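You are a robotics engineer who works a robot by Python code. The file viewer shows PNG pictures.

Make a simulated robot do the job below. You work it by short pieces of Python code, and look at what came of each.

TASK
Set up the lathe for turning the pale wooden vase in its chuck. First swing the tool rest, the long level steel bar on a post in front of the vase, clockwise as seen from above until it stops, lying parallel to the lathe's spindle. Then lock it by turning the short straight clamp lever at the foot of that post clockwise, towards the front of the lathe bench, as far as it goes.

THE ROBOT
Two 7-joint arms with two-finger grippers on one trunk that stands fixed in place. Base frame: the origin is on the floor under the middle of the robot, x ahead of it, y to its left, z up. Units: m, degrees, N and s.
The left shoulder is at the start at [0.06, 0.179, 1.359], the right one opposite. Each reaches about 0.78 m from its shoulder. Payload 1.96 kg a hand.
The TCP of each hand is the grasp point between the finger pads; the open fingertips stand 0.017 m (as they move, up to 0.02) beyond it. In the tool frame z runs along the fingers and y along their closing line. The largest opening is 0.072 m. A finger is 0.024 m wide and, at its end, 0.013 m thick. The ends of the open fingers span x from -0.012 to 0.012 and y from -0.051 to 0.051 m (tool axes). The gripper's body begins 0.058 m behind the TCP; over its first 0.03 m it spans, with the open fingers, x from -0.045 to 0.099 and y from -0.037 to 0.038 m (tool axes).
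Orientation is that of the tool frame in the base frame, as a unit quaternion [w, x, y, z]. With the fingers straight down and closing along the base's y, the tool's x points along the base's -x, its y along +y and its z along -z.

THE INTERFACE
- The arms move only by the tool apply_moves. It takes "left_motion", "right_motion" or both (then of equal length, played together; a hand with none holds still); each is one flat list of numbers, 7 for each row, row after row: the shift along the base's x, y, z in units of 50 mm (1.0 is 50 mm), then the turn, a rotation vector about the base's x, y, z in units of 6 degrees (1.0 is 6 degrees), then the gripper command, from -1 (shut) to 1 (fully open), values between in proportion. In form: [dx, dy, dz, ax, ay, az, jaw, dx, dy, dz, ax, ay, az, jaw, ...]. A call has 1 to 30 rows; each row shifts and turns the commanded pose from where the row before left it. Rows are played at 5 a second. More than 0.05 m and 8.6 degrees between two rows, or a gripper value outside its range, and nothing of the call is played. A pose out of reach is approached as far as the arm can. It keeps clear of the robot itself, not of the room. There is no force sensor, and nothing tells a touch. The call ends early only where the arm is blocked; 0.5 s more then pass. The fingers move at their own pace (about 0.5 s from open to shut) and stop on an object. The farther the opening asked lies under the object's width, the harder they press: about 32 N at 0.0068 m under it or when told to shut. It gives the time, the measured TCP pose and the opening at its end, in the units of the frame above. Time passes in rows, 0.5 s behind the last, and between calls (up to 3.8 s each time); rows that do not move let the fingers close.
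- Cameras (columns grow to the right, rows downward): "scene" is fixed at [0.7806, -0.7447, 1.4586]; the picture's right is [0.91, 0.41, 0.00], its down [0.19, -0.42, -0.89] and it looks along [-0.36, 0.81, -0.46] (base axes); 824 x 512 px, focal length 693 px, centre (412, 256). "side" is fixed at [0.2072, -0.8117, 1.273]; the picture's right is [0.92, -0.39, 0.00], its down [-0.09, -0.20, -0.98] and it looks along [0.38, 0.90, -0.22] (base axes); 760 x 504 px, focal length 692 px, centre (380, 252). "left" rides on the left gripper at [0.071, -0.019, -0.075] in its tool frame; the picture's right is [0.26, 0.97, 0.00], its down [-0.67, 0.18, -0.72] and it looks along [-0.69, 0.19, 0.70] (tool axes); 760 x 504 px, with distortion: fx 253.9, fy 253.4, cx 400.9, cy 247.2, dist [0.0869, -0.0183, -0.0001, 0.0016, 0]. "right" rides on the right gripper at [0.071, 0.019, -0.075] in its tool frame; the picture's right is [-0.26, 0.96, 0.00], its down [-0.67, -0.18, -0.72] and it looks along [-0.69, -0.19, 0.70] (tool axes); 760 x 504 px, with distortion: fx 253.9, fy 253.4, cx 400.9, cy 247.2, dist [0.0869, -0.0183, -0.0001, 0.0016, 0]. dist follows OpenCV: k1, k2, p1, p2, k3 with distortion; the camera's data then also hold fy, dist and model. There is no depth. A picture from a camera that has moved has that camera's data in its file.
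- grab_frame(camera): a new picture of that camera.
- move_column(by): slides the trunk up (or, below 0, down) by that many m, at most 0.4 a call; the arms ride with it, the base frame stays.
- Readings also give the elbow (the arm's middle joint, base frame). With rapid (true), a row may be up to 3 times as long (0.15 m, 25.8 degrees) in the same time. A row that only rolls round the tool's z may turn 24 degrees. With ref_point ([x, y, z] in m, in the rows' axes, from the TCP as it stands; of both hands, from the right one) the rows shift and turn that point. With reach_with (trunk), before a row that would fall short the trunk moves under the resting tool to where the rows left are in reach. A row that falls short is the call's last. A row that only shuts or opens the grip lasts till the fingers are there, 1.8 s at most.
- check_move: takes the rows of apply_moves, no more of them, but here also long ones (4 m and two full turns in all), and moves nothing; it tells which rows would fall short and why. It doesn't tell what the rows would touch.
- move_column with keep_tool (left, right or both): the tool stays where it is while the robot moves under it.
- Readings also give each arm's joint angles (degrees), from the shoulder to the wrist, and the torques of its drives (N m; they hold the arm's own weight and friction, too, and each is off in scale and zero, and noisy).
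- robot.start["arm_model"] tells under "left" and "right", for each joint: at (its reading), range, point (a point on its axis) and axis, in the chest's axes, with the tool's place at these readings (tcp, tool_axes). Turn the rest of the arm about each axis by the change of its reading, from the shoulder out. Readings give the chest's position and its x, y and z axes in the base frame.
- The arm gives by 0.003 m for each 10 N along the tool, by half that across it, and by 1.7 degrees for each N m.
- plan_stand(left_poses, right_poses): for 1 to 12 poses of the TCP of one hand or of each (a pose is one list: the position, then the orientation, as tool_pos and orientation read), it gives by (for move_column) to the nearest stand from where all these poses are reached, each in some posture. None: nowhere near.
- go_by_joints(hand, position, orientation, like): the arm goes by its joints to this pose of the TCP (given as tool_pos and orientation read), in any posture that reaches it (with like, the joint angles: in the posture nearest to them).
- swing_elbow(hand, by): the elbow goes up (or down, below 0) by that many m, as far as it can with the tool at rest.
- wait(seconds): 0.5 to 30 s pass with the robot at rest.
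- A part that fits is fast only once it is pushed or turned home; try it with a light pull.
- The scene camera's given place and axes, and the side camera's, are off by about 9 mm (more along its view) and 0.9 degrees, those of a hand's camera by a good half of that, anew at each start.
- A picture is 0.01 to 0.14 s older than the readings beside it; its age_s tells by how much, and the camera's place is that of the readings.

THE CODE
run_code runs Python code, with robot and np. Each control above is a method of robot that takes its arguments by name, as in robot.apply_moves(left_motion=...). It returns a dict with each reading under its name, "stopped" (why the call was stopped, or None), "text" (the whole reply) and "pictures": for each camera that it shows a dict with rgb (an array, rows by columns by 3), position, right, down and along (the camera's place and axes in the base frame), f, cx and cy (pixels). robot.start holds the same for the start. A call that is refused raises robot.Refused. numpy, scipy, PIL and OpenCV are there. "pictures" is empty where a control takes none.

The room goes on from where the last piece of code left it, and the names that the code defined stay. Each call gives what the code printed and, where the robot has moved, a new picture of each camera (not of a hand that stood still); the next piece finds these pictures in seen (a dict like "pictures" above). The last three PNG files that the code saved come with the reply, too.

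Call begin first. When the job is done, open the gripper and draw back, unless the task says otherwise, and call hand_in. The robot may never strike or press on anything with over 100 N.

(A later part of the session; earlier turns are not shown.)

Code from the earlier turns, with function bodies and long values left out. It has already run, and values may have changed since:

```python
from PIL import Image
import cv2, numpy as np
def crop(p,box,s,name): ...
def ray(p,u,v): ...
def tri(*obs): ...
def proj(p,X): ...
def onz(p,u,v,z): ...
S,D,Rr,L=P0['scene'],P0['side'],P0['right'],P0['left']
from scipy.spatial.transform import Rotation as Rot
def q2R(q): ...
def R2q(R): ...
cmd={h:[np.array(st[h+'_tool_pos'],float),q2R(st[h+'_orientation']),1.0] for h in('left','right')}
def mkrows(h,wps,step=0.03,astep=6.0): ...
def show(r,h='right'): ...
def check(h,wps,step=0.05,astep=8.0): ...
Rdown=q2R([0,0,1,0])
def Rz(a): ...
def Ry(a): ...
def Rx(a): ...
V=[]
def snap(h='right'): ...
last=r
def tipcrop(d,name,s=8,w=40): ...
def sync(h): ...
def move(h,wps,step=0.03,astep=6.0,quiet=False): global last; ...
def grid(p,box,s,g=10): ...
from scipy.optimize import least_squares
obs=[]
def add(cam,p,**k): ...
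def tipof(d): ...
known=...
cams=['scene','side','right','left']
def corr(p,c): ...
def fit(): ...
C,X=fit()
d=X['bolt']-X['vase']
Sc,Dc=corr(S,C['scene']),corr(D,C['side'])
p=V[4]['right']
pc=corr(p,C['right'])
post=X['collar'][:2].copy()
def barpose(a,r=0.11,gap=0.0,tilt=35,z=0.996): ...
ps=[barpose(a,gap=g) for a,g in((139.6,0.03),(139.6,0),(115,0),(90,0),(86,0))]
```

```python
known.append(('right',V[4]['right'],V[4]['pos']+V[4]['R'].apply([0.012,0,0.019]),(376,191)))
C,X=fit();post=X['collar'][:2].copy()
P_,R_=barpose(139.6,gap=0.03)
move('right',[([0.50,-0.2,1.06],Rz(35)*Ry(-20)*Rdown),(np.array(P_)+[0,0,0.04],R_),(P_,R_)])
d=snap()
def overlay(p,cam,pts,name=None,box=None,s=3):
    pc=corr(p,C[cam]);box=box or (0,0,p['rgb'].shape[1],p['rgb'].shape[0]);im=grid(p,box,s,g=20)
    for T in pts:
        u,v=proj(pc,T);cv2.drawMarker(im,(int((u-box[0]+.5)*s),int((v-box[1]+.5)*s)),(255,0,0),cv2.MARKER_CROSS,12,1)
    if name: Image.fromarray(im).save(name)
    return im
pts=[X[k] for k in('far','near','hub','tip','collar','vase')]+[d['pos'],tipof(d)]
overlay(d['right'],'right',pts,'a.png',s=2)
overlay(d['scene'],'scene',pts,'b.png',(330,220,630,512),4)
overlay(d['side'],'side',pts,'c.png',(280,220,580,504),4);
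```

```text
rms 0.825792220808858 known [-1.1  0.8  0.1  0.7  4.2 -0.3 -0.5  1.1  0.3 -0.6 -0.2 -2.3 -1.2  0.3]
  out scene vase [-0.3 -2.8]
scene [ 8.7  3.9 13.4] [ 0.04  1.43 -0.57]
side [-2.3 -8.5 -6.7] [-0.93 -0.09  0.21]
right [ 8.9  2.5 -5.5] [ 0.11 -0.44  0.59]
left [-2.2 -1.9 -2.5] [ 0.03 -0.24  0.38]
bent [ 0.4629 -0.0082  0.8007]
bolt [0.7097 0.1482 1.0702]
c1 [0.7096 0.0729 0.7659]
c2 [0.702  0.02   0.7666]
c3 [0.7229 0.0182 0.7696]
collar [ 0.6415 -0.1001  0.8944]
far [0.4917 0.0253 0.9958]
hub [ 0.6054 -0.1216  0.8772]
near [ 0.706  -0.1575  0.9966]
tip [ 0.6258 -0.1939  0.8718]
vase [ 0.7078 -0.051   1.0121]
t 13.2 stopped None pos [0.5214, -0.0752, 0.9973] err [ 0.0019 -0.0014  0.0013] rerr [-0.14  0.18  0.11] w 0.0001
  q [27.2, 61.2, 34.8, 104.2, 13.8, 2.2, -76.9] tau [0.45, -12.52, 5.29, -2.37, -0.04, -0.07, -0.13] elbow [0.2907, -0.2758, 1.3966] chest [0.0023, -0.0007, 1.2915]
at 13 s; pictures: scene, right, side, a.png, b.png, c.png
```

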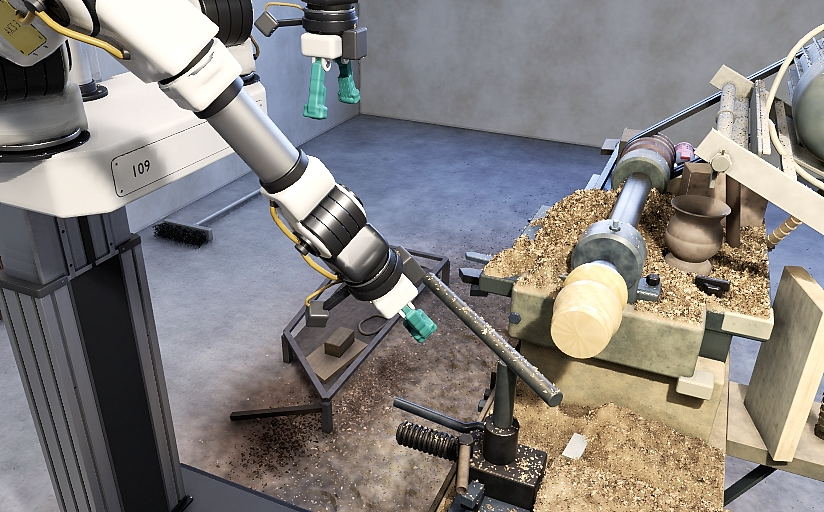

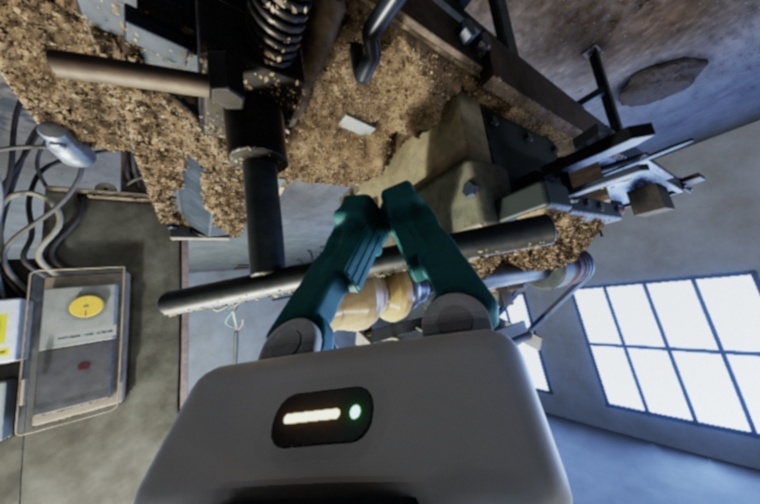

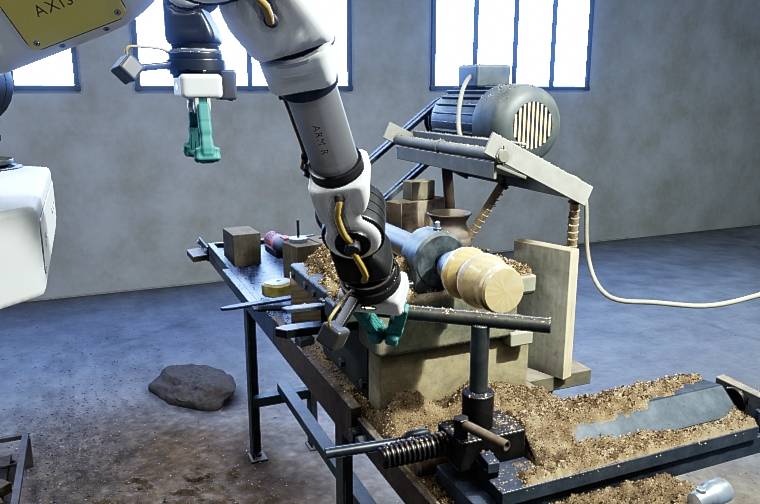

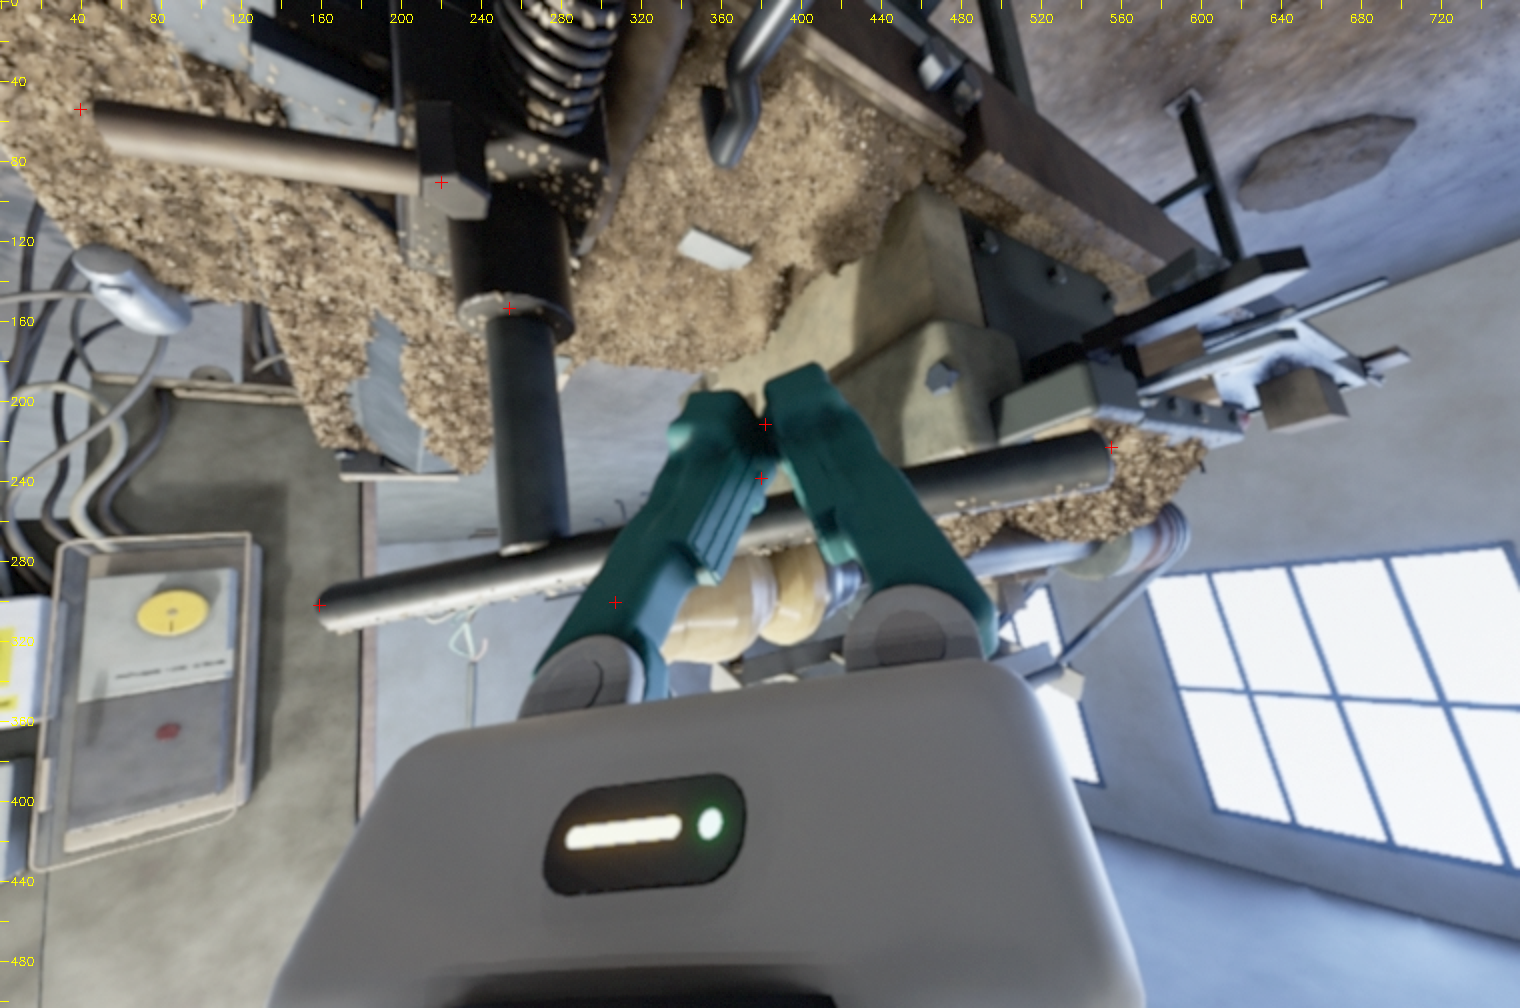

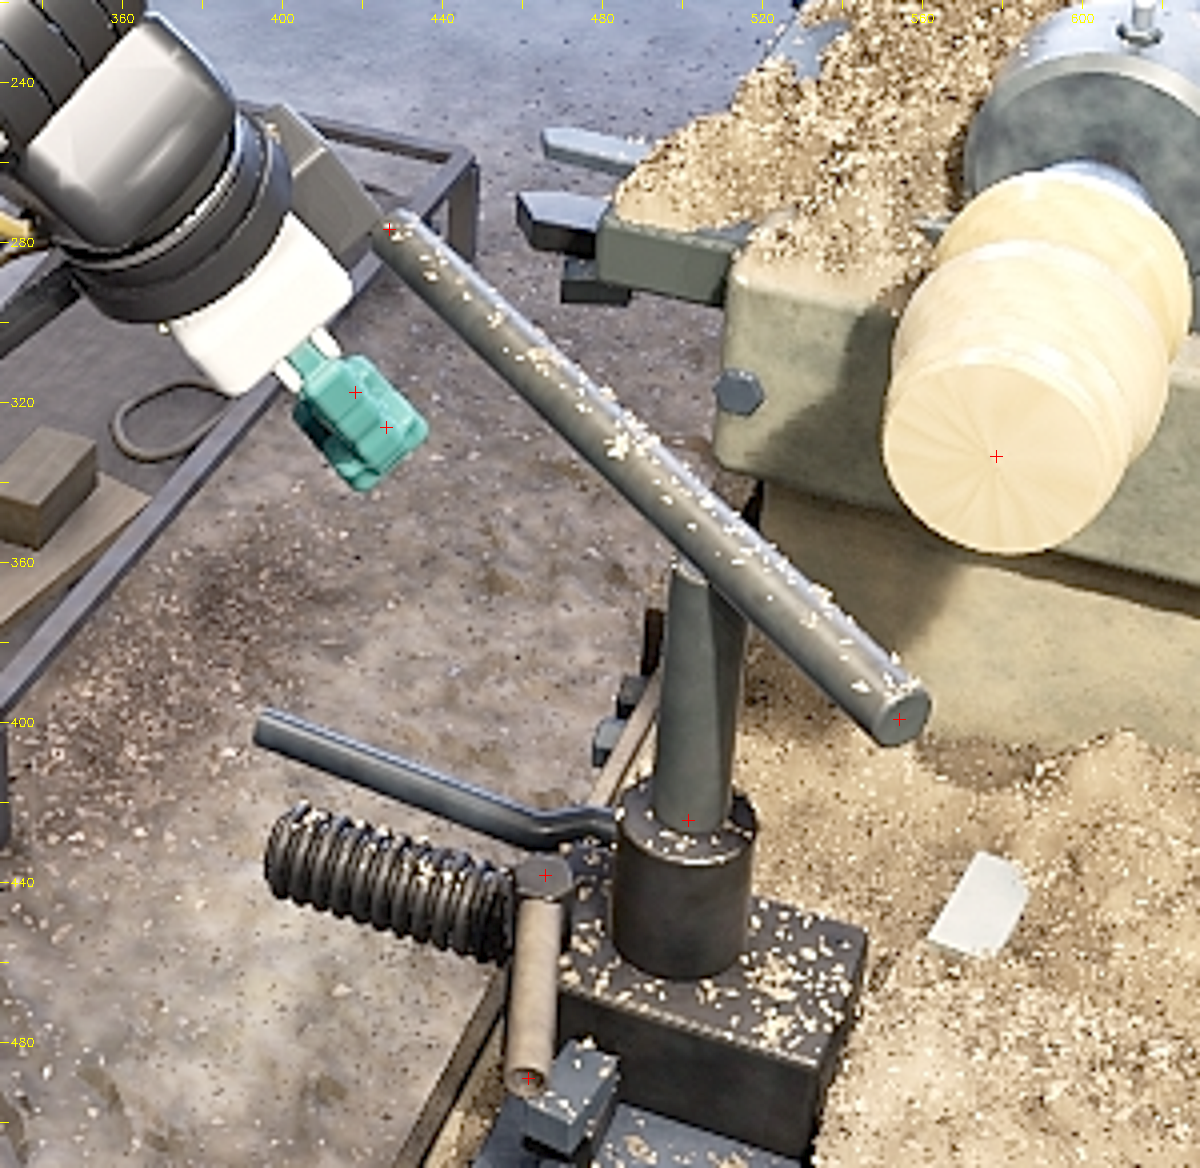

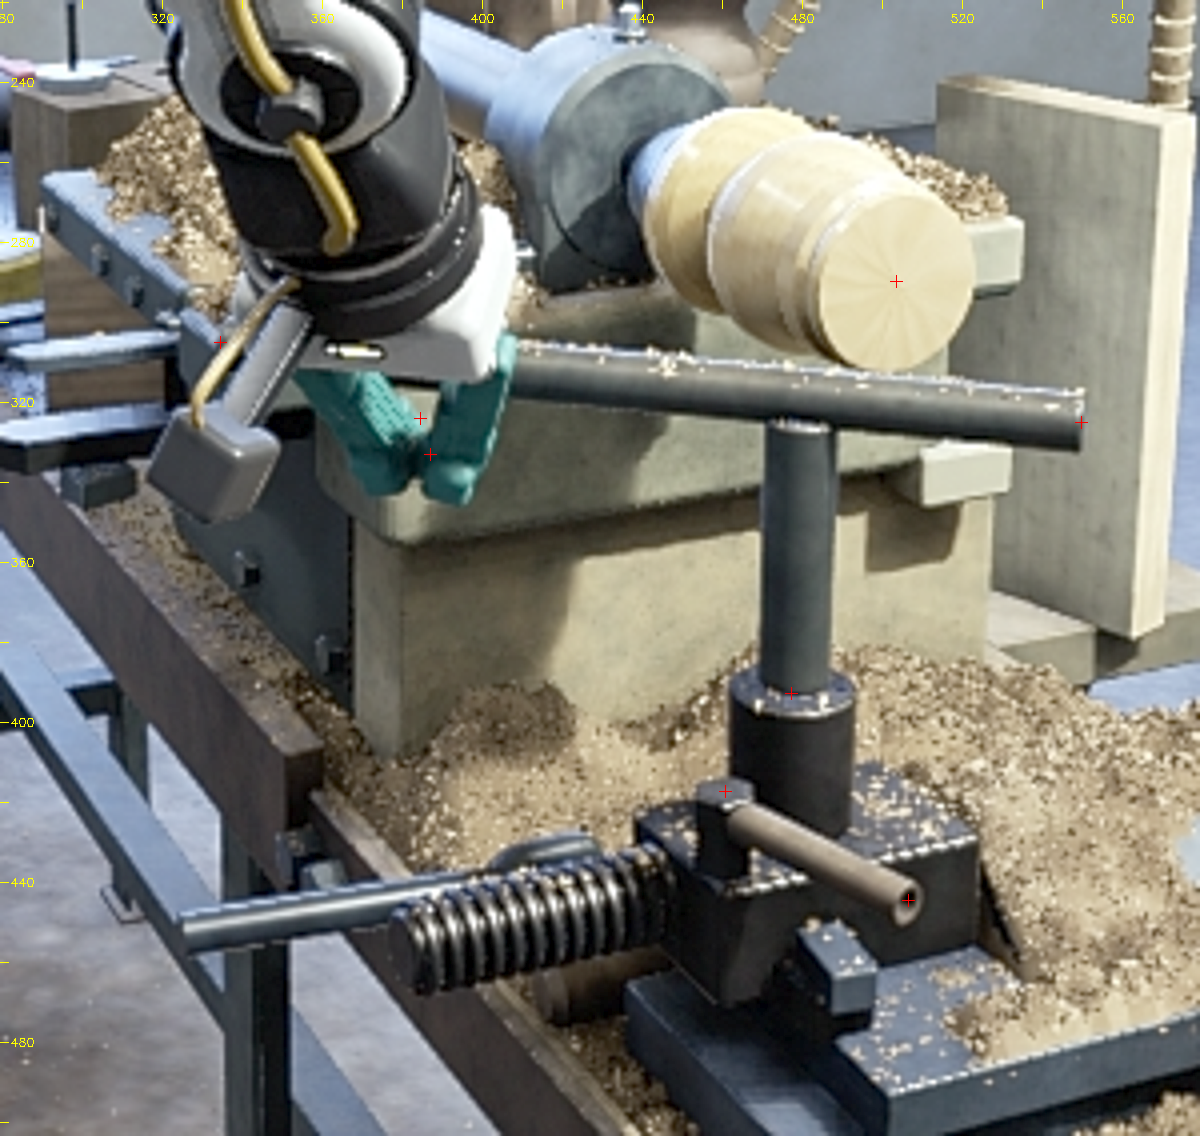

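```python
add('right',V[5]['right'],tip=(48.5,60.5),hub=(228,97),collar=(258,159.5),near=(163,303),far=(552,228.5),c1=(375.5,129),c2=(345.5,113.5),c3=(338.5,124.5))
C,X=fit();post=X['collar'][:2].copy()
d=X['far']-X['near'];a0=np.degrees(np.arctan2(d[1],d[0]));zb=(X['far'][2]+X['near'][2])/2;print(a0,zb)
Lfar=np.linalg.norm(X['far'][:2]-post);Lnear=np.linalg.norm(X['near'][:2]-post)
def barpts(a):
    u=np.array([np.cos(np.radians(a)),np.sin(np.radians(a))])
    return [np.r_[post+t*u,zb] for t in np.linspace(-Lnear,Lfar,8)]
move('right',[barpose(a0,gap=0.008,z=zb)],step=0.008)
move('right',[barpose(a,z=zb) for a in (a0,a0-3,a0-6,a0-9,a0-12,a0-15)],step=0.004)
d=snap()
overlay(d['right'],'right',barpts(a0-15),'a.png',s=2)
overlay(d['scene'],'scene',barpts(a0-15),'b.png',(330,220,630,512),4);
```

```text
rms 0.848957010842504 known [-0.9  1.3  0.2  1.5  4.1  0.2 -0.7  1.5  0.4  0.2  0.1 -2.  -0.5  0.1]
  out scene vase [-0.1 -3.3]
  out right vase [-0.8 -2.5]
  out right collar [1.6 2.2]
scene [ 8.8  7.  11.5] [ 0.39  1.41 -0.66]
side [-2.6 -4.3 -7.9] [-0.49 -0.05  0.35]
right [ 9.   3.4 -8.7] [ 0.13 -0.53  0.85]
left [-4.4 -0.3 -2.9] [ 0.02 -0.16  0.52]
bent [ 0.4626 -0.0085  0.8046]
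bolt [0.7097 0.1466 1.0738]
c1 [0.7094 0.0726 0.7705]
c2 [0.7017 0.0204 0.7701]
c3 [0.7227 0.0186 0.7729]
collar [ 0.6415 -0.0996  0.8972]
far [0.4919 0.0238 0.9998]
hub [ 0.6057 -0.1199  0.8785]
near [ 0.7059 -0.1578  0.9987]
tip [ 0.6253 -0.1936  0.8732]
vase [ 0.7079 -0.0507  1.015 ]
139.68400259812674 0.9992426852851577
t 14.3 stopped None pos [0.5346, -0.0588, 0.9996] err [ 0.0009 -0.0021  0.0004] rerr [-0.24  0.14 -0.01] w 0.0001
  q [22.3, 60.9, 32.9, 100.6, 15.2, 3.7, -74.5] tau [0.83, -14.13, 5.12, -2.58, -0.04, -0.19, -0.09] elbow [0.297, -0.2535, 1.3964] chest [0.0021, -0.0013, 1.2924]
t 17.0 stopped None pos [0.5554, -0.0264, 0.9999] err [ 0.0004 -0.0007  0.0007] rerr [-0.13  0.1   0.04] w 0.0001
  q [7.9, 59.1, 24.9, 97.6, 26.7, -4.6, -62.1] tau [-0.54, -15.61, 3.68, -3.77, 0.02, -0.38, -0.01] elbow [0.308, -0.1985, 1.4033] chest [0.0019, -0.0015, 1.2924]
at 17 s; pictures: scene, right, side, a.png, b.png
```

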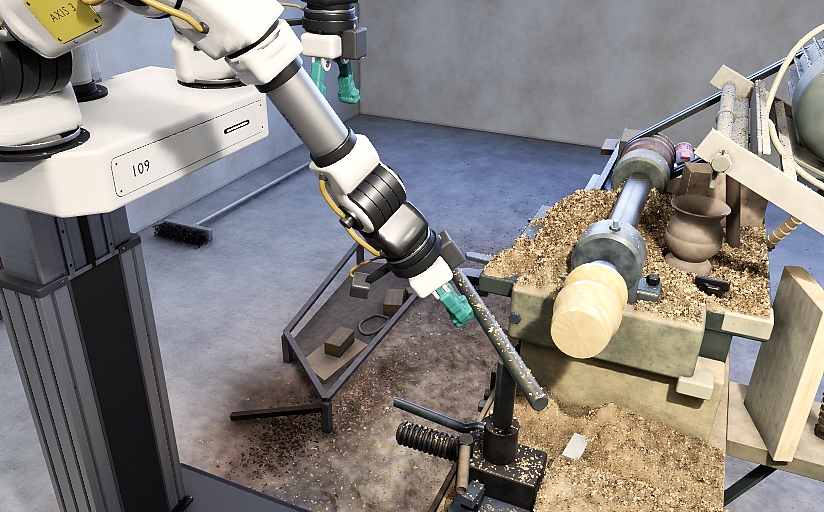

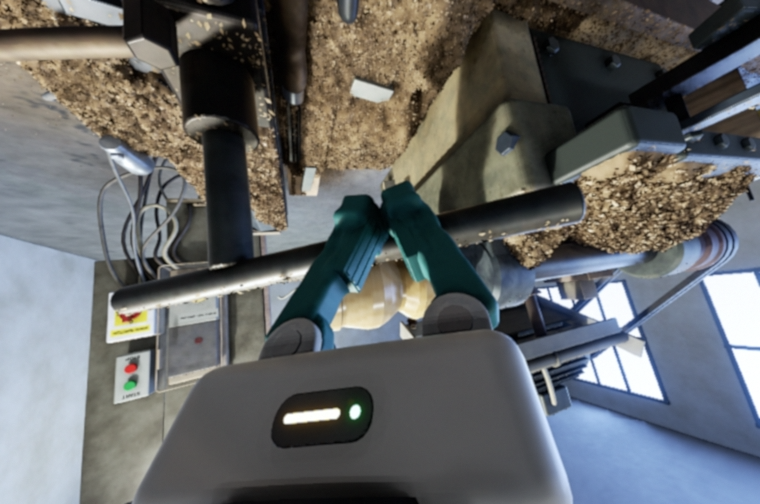

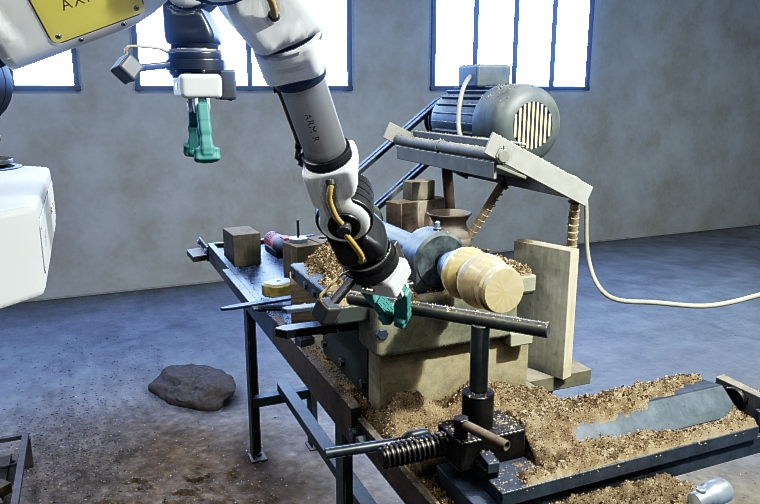

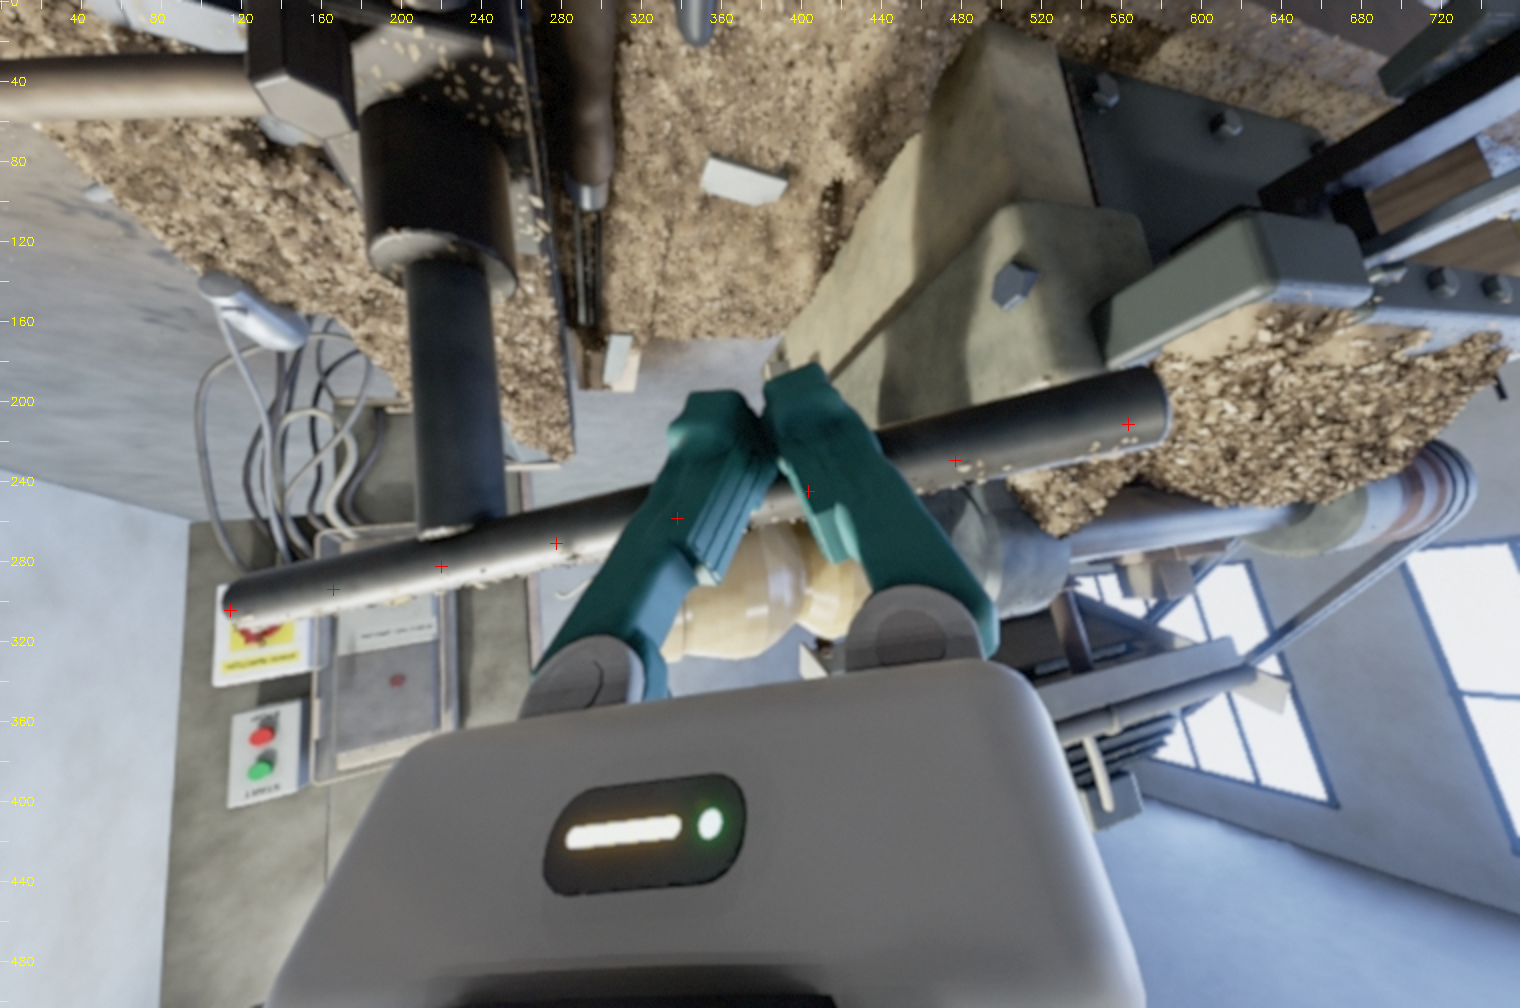

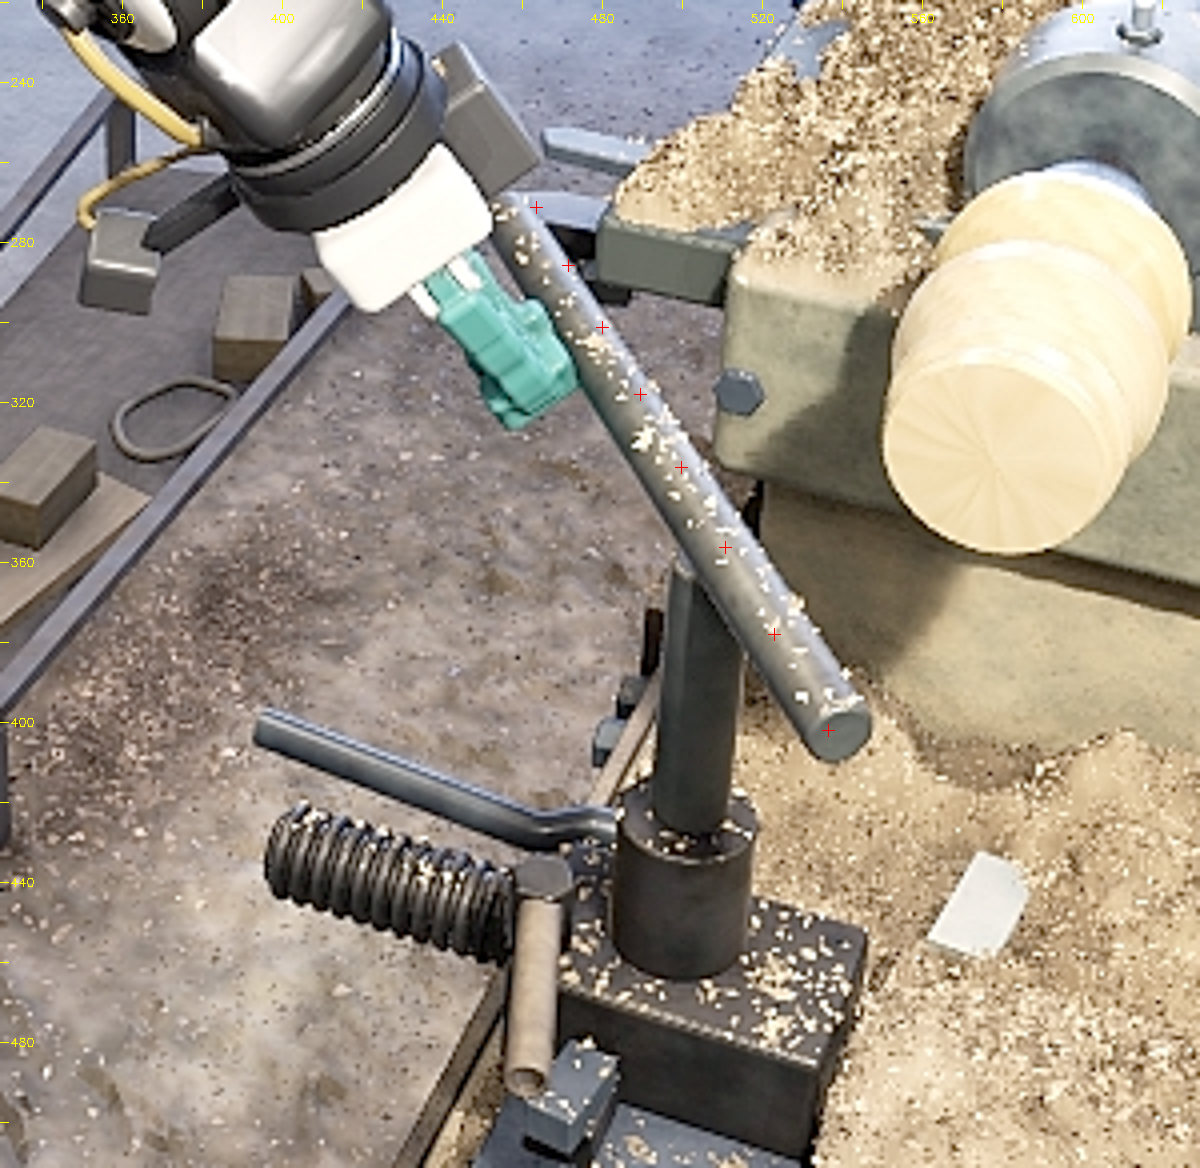

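```python
move('right',[barpose(a,z=zb) for a in np.linspace(a0-18,95,10)],step=0.006)
d=snap()
overlay(d['side'],'side',barpts(97.5),'a.png',(280,220,580,504),4)
overlay(d['scene'],'scene',barpts(97.5),'b.png',(400,200,700,512),4);
```

```text
t 19.9 stopped None pos [0.602, 0.0087, 0.9999] err [-0.001   0.0013  0.0007] rerr [0.08 0.27 0.44] w 0.0001
  q [-37.0, 64.5, -20.9, 81.4, 45.0, 5.0, -16.1] tau [0.16, -17.57, -3.22, -5.32, 0.07, -0.74, -0.07] elbow [0.2754, -0.0328, 1.3773] chest [0.0023, 0.001, 1.2901]
at 20 s; pictures: scene, right, side, a.png, b.png
```

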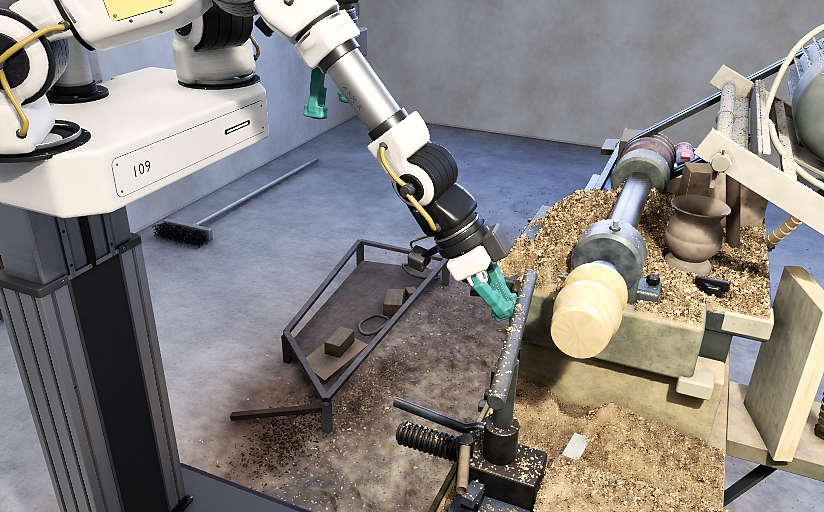

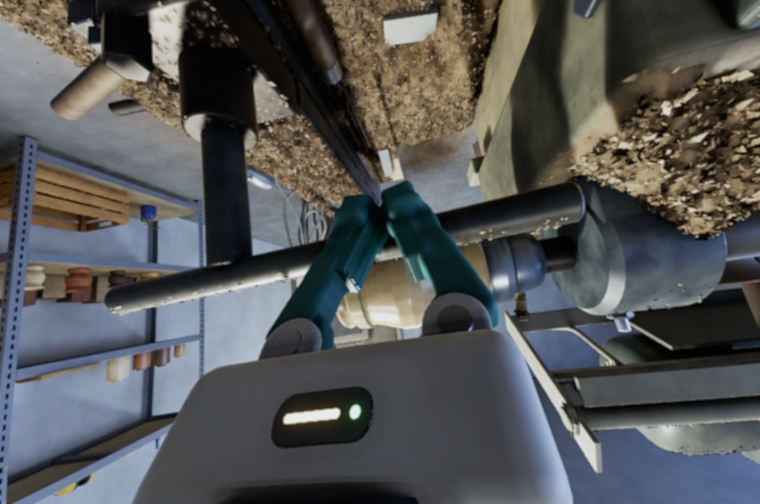

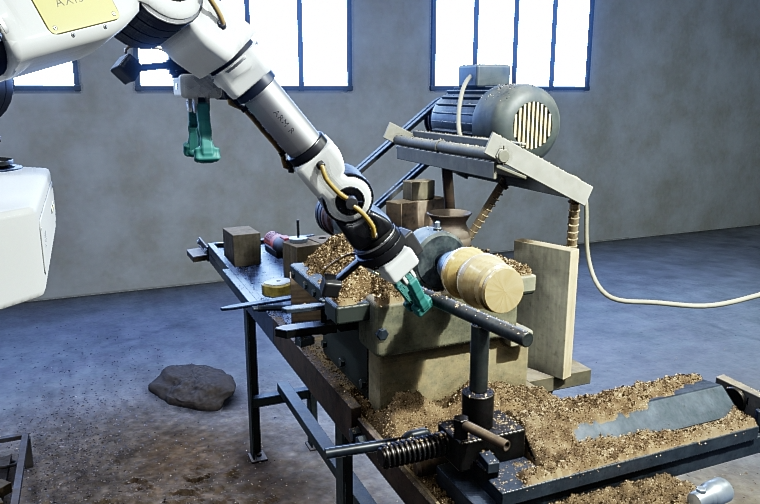

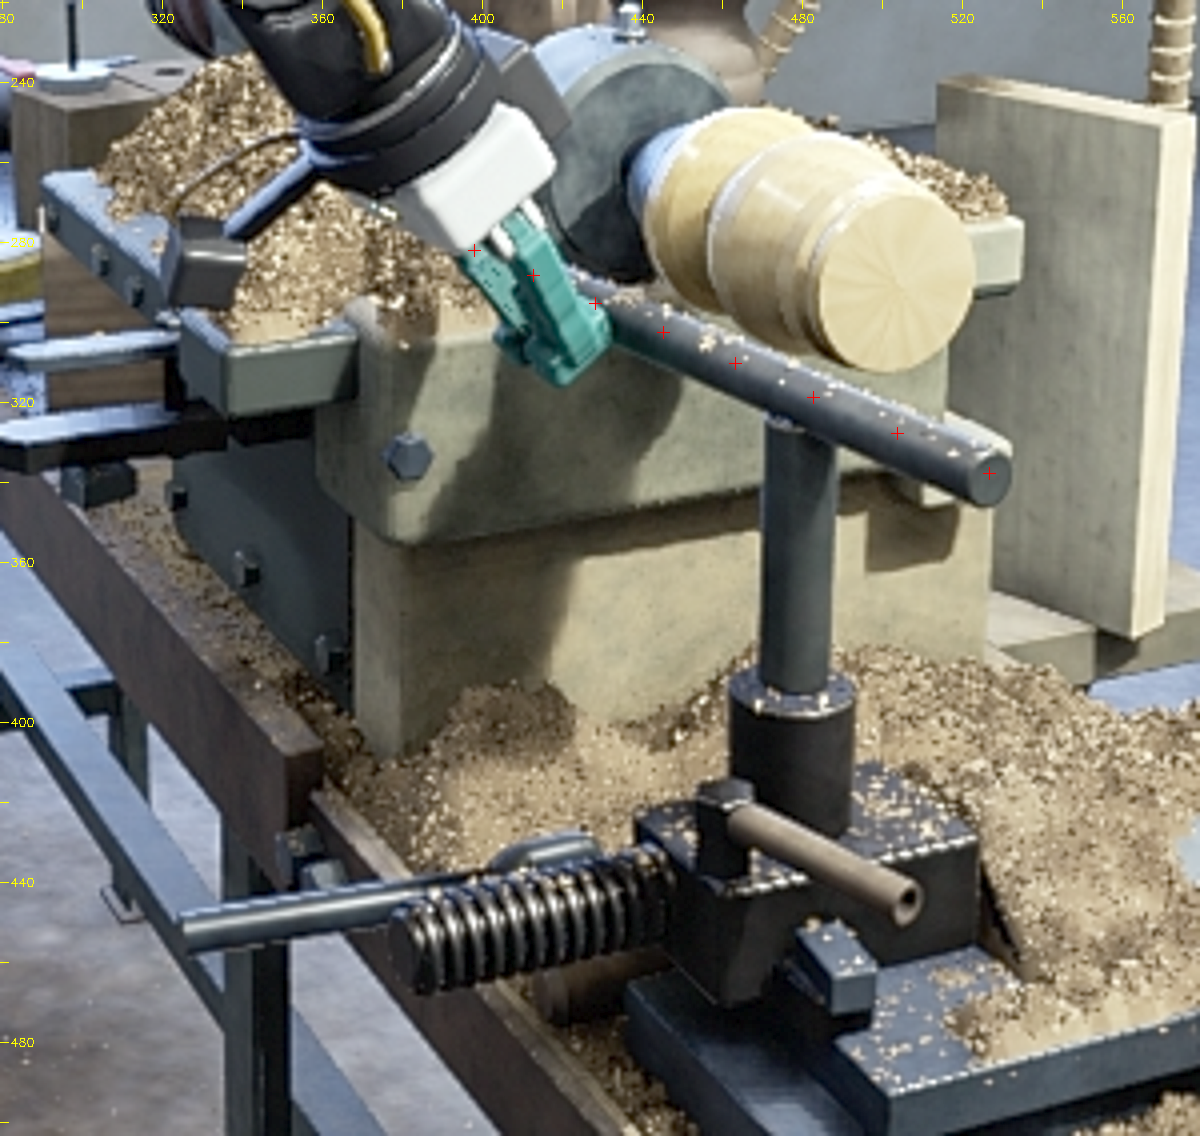

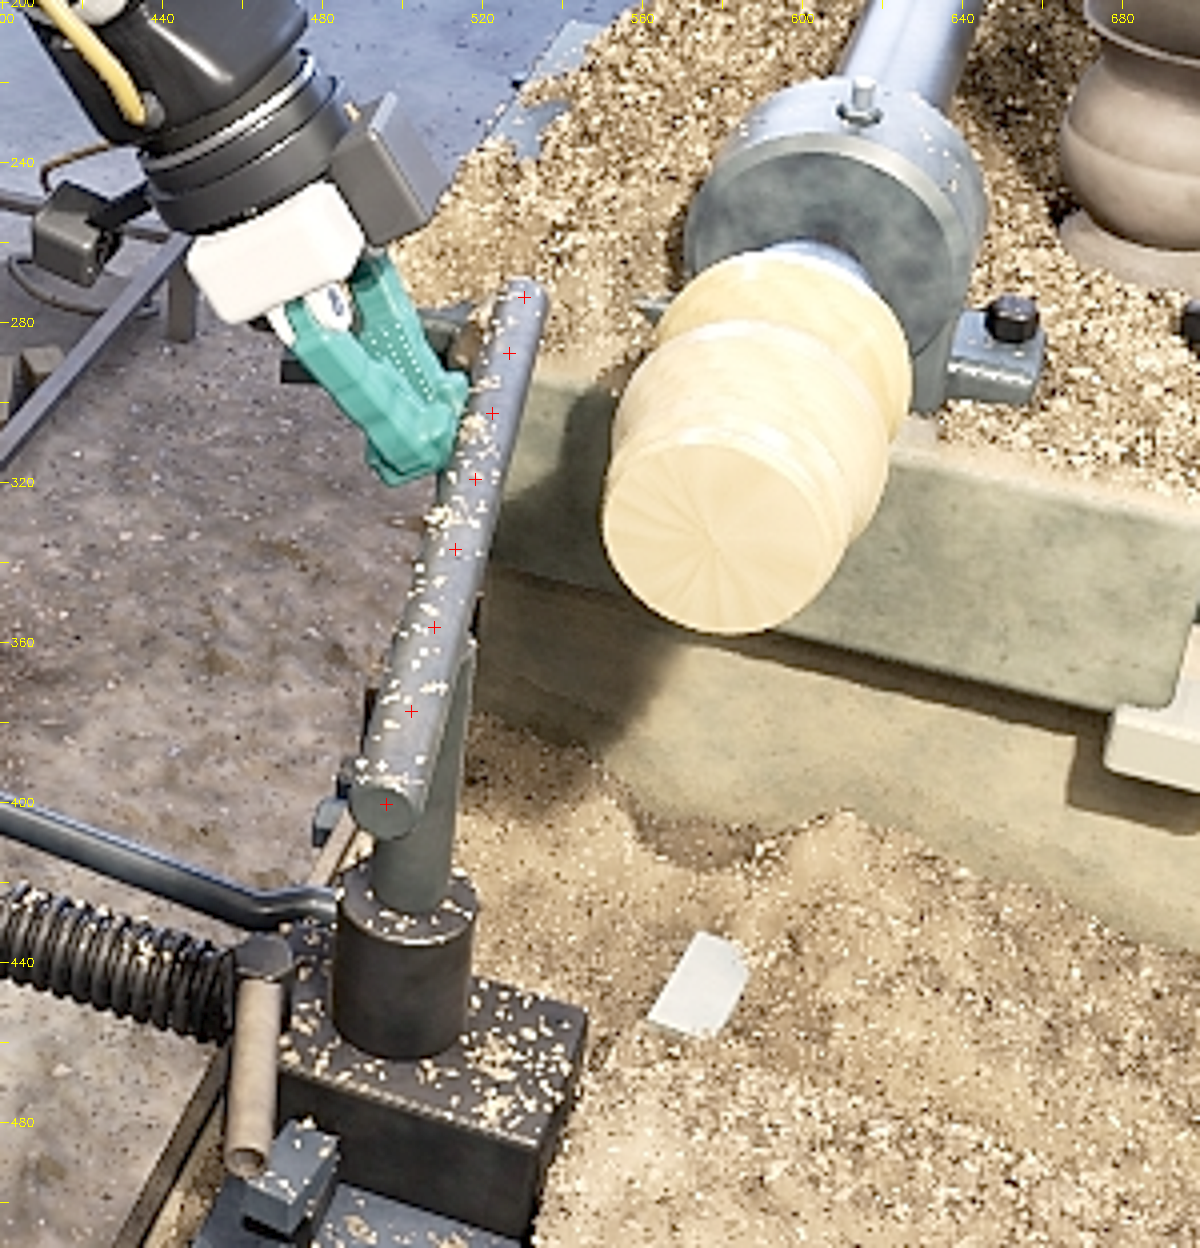

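```python
sync('left')
move('left',[([0.32,0.24,1.23],None)])
def patch(p,u,v,w=9): return cv2.cvtColor(p['rgb'],cv2.COLOR_RGB2GRAY)[v-w:v+w+1,u-w:u+w+1].astype(np.float32)
def track(p0,uv0,p1,w=8,sr=22):
    u,v=uv0;T=cv2.resize(patch(p0,u,v,w),None,fx=4,fy=4,interpolation=cv2.INTER_CUBIC);I=cv2.resize(patch(p1,u,v,w+sr),None,fx=4,fy=4,interpolation=cv2.INTER_CUBIC)
    m=cv2.matchTemplate(I,T,cv2.TM_CCOEFF_NORMED);_,mx,_,loc=cv2.minMaxLoc(m);return np.array(loc)/4-sr,round(mx,2)
ref=V[-1]
for a in (93.5,92,90.5,89,87.5):
    r=move('right',[barpose(a,z=zb)],step=0.002)
    d=snap();print('   a',a,'near end shift',track(ref['scene'],(495,396),d['scene']),'mid chips',track(ref['scene'],(511,329),d['scene'],w=5))
    e=np.array(r['right_tool_pos'])-cmd['right'][0]
    if e[0]<-0.003: break
overlay(d['scene'],'scene',barpts(90),'b.png',(400,200,700,512),4);
```

```text
t 22.2 stopped None pos [0.3219, 0.2091, 1.2243] err [ 0.0019 -0.0309 -0.0057] rerr [-0.12 -0.57  0.11] w 0.0722
  q [4.7, -11.1, -1.9, 135.5, -0.2, 55.1, -6.5] tau [-0.21, -3.9, -0.04, -6.43, 0.06, -0.12, -0.06] elbow [0.041, 0.1782, 1.5579] chest [0.0021, 0.0014, 1.2901]
time: 22.2
left_tool_pos: [0.3219, 0.2091, 1.2243]
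left_orientation: [0.004, 0.0, 1.0, -0.001]
left_grip_width: 0.0722
left_joint angles: [4.7, -11.1, -1.9, 135.5, -0.2, 55.1, -6.5]
left_joint torques: [-0.21, -3.9, -0.04, -6.43, 0.06, -0.12, -0.06]
left_elbow: [0.041, 0.1782, 1.5579]
left hand out of reach, approached as far as the arm can: row 6 (row 6: joint 6 at its end (1 is at the shoulder); short by 0.029 m and 0.0 degrees)
right_tool_pos: [0.602, 0.0089, 0.9999]
right_orientation: [0.3, -0.045, 0.953, 0.015]
right_grip_width: 0.0001
right_joint angles: [-36.9, 64.5, -20.8, 81.4, 45.0, 4.9, -16.3]
right_joint torques: [0.05, -16.12, -2.99, -4.55, -0.07, -0.46, -0.07]
right_elbow: [0.2732, -0.0361, 1.3796]
left joints allow a turn about the tool's z of: [170.0, -180.0]
trunk travel left (down, up): [-0.836, 0.154]
chest position: [0.0021, 0.0014, 1.2901]
chest axes: [[1.0, 0.0, -0.0015], [0.0, 1.0, -0.0007], [0.0015, 0.0007, 1.0]]
Traceback (most recent call last):
  File "code12", line 3, in <module>
    move('left',[([0.32,0.24,1.23],None)])
    ~~~~^^^^^^^^^^^^^^^^^^^^^^^^^^^^^^^^^^
  File "code6", line 19, in move
    print(r['text']); sync(h); raise RuntimeError('short')
                               ^^^^^^^^^^^^^^^^^^^^^^^^^^^
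RuntimeError: short
at 22 s; pictures: scene, left, side
```

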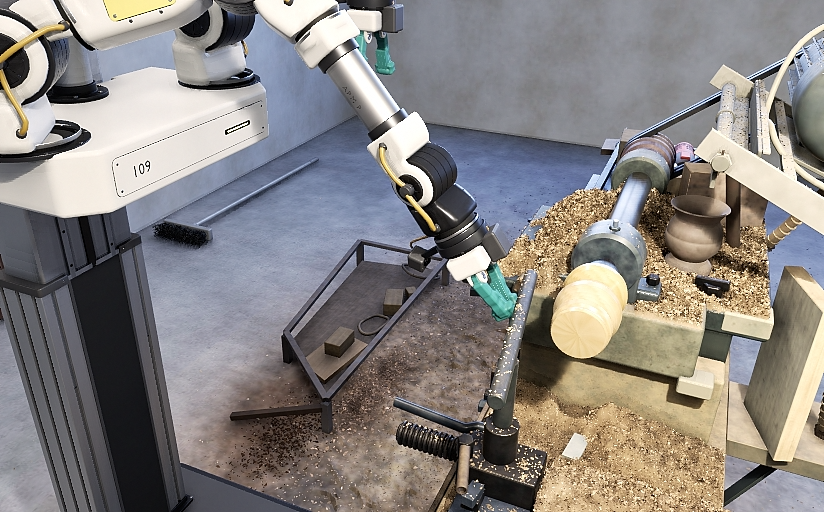

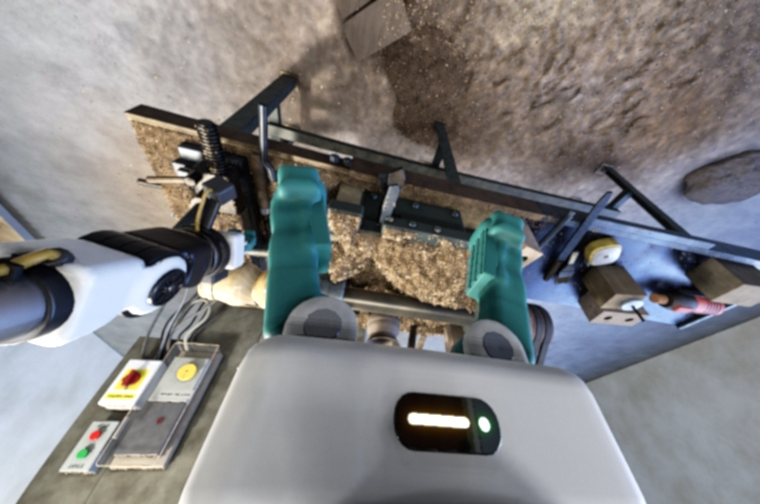

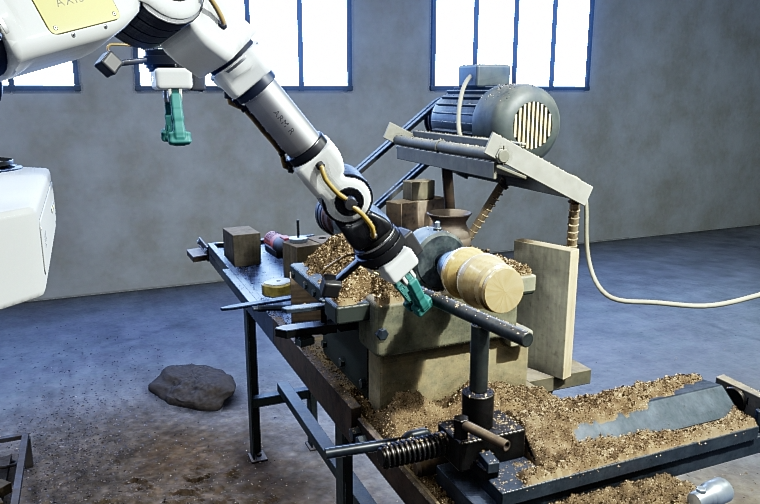

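```python
def track(p0,uv0,p1,w=8,sr=22):
    def patch(p,u,v,w): return np.array(Image.fromarray(p['rgb']).convert('L').crop((u-w,v-w,u+w+1,v+w+1))).astype(np.float32)
    u,v=uv0;T=cv2.resize(patch(p0,u,v,w),None,fx=4,fy=4,interpolation=cv2.INTER_CUBIC);I=cv2.resize(patch(p1,u,v,w+sr),None,fx=4,fy=4,interpolation=cv2.INTER_CUBIC)
    m=cv2.matchTemplate(I,T,cv2.TM_CCOEFF_NORMED);_,mx,_,loc=cv2.minMaxLoc(m);return np.array(loc)/4-sr,round(mx,2)
ref=V[-1]
for a in (93.5,92,90.5,89,87.5):
    r=move('right',[barpose(a,z=zb)],step=0.002)
    d=snap();print('   a',a,'near end shift',track(ref['scene'],(495,396),d['scene']),'mid chips',track(ref['scene'],(511,329),d['scene'],w=5))
    e=np.array(r['right_tool_pos'])-cmd['right'][0]
    if e[0]<-0.003: break
overlay(d['scene'],'scene',barpts(90),'b.png',(400,200,700,512),4);
```

```text
t 22.9 stopped None pos [0.6057, 0.009, 1.0004] err [-0.0001  0.0006  0.0012] rerr [0.05 0.42 0.13] w 0.0001
  q [-39.6, 66.1, -24.7, 80.0, 46.3, 7.1, -13.0] tau [0.86, -16.83, -4.07, -5.14, 0.11, -0.89, -0.07] elbow [0.2692, -0.0223, 1.3711] chest [0.0022, 0.0014, 1.2907]
   a 93.5 near end shift (array([-1.  , -0.25]), 0.94) mid chips (array([0.5, 0. ]), 0.89)
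t 23.6 stopped None pos [0.6092, 0.0108, 1.0005] err [0.0005 0.0015 0.0013] rerr [0.14 0.31 0.21] w 0.0001
  q [-41.2, 67.4, -27.1, 78.8, 47.1, 8.4, -10.5] tau [0.27, -16.4, -4.28, -5.1, 0.08, -0.74, 0.01] elbow [0.2646, -0.0197, 1.3639] chest [0.0022, 0.0016, 1.2908]
   a 92 near end shift (array([-3.5 , -0.75]), 0.89) mid chips (array([1.5, 0. ]), 0.86)
t 24.3 stopped None pos [0.6111, 0.0118, 1.0006] err [-0.0004  0.0017  0.0014] rerr [0.26 0.09 0.18] w 0.0001
  q [-43.2, 68.9, -30.1, 77.4, 47.9, 9.9, -7.2] tau [0.23, -17.18, -4.21, -4.33, 0.01, -0.58, -0.09] elbow [0.2598, -0.0082, 1.3613] chest [0.0026, 0.0014, 1.2908]
   a 90.5 near end shift (array([-6.  , -1.25]), 0.8) mid chips (array([2.75, 0.25]), 0.81)
t 24.9 stopped None pos [0.6137, 0.0121, 0.9986] err [-0.0007  0.0012 -0.0006] rerr [0.1  0.34 0.31] w 0.0001
  q [-44.6, 70.5, -32.5, 76.0, 48.3, 11.6, -4.4] tau [1.17, -17.05, -5.29, -5.25, -0.01, -0.91, -0.09] elbow [0.2621, -0.006, 1.3496] chest [0.0023, 0.0015, 1.2907]
   a 89 near end shift (array([-7.25, -1.75]), 0.84) mid chips (array([3.  , 0.25]), 0.75)
t 25.7 stopped None pos [0.6174, 0.0124, 0.9998] err [0.0001 0.0009 0.0006] rerr [-0.03  0.2   0.33] w 0.0001
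  q [-46.6, 72.5, -35.9, 74.4, 48.6, 13.4, -0.5] tau [0.33, -16.85, -6.16, -4.53, 0.01, -1.0, -0.07] elbow [0.2558, -0.0013, 1.3444] chest [0.0024, 0.0014, 1.2907]
   a 87.5 near end shift (array([-9.75, -2.5 ]), 0.75) mid chips (array([4.25, 0.5 ]), 0.74)
at 26 s; pictures: scene, right, side, b.png
```

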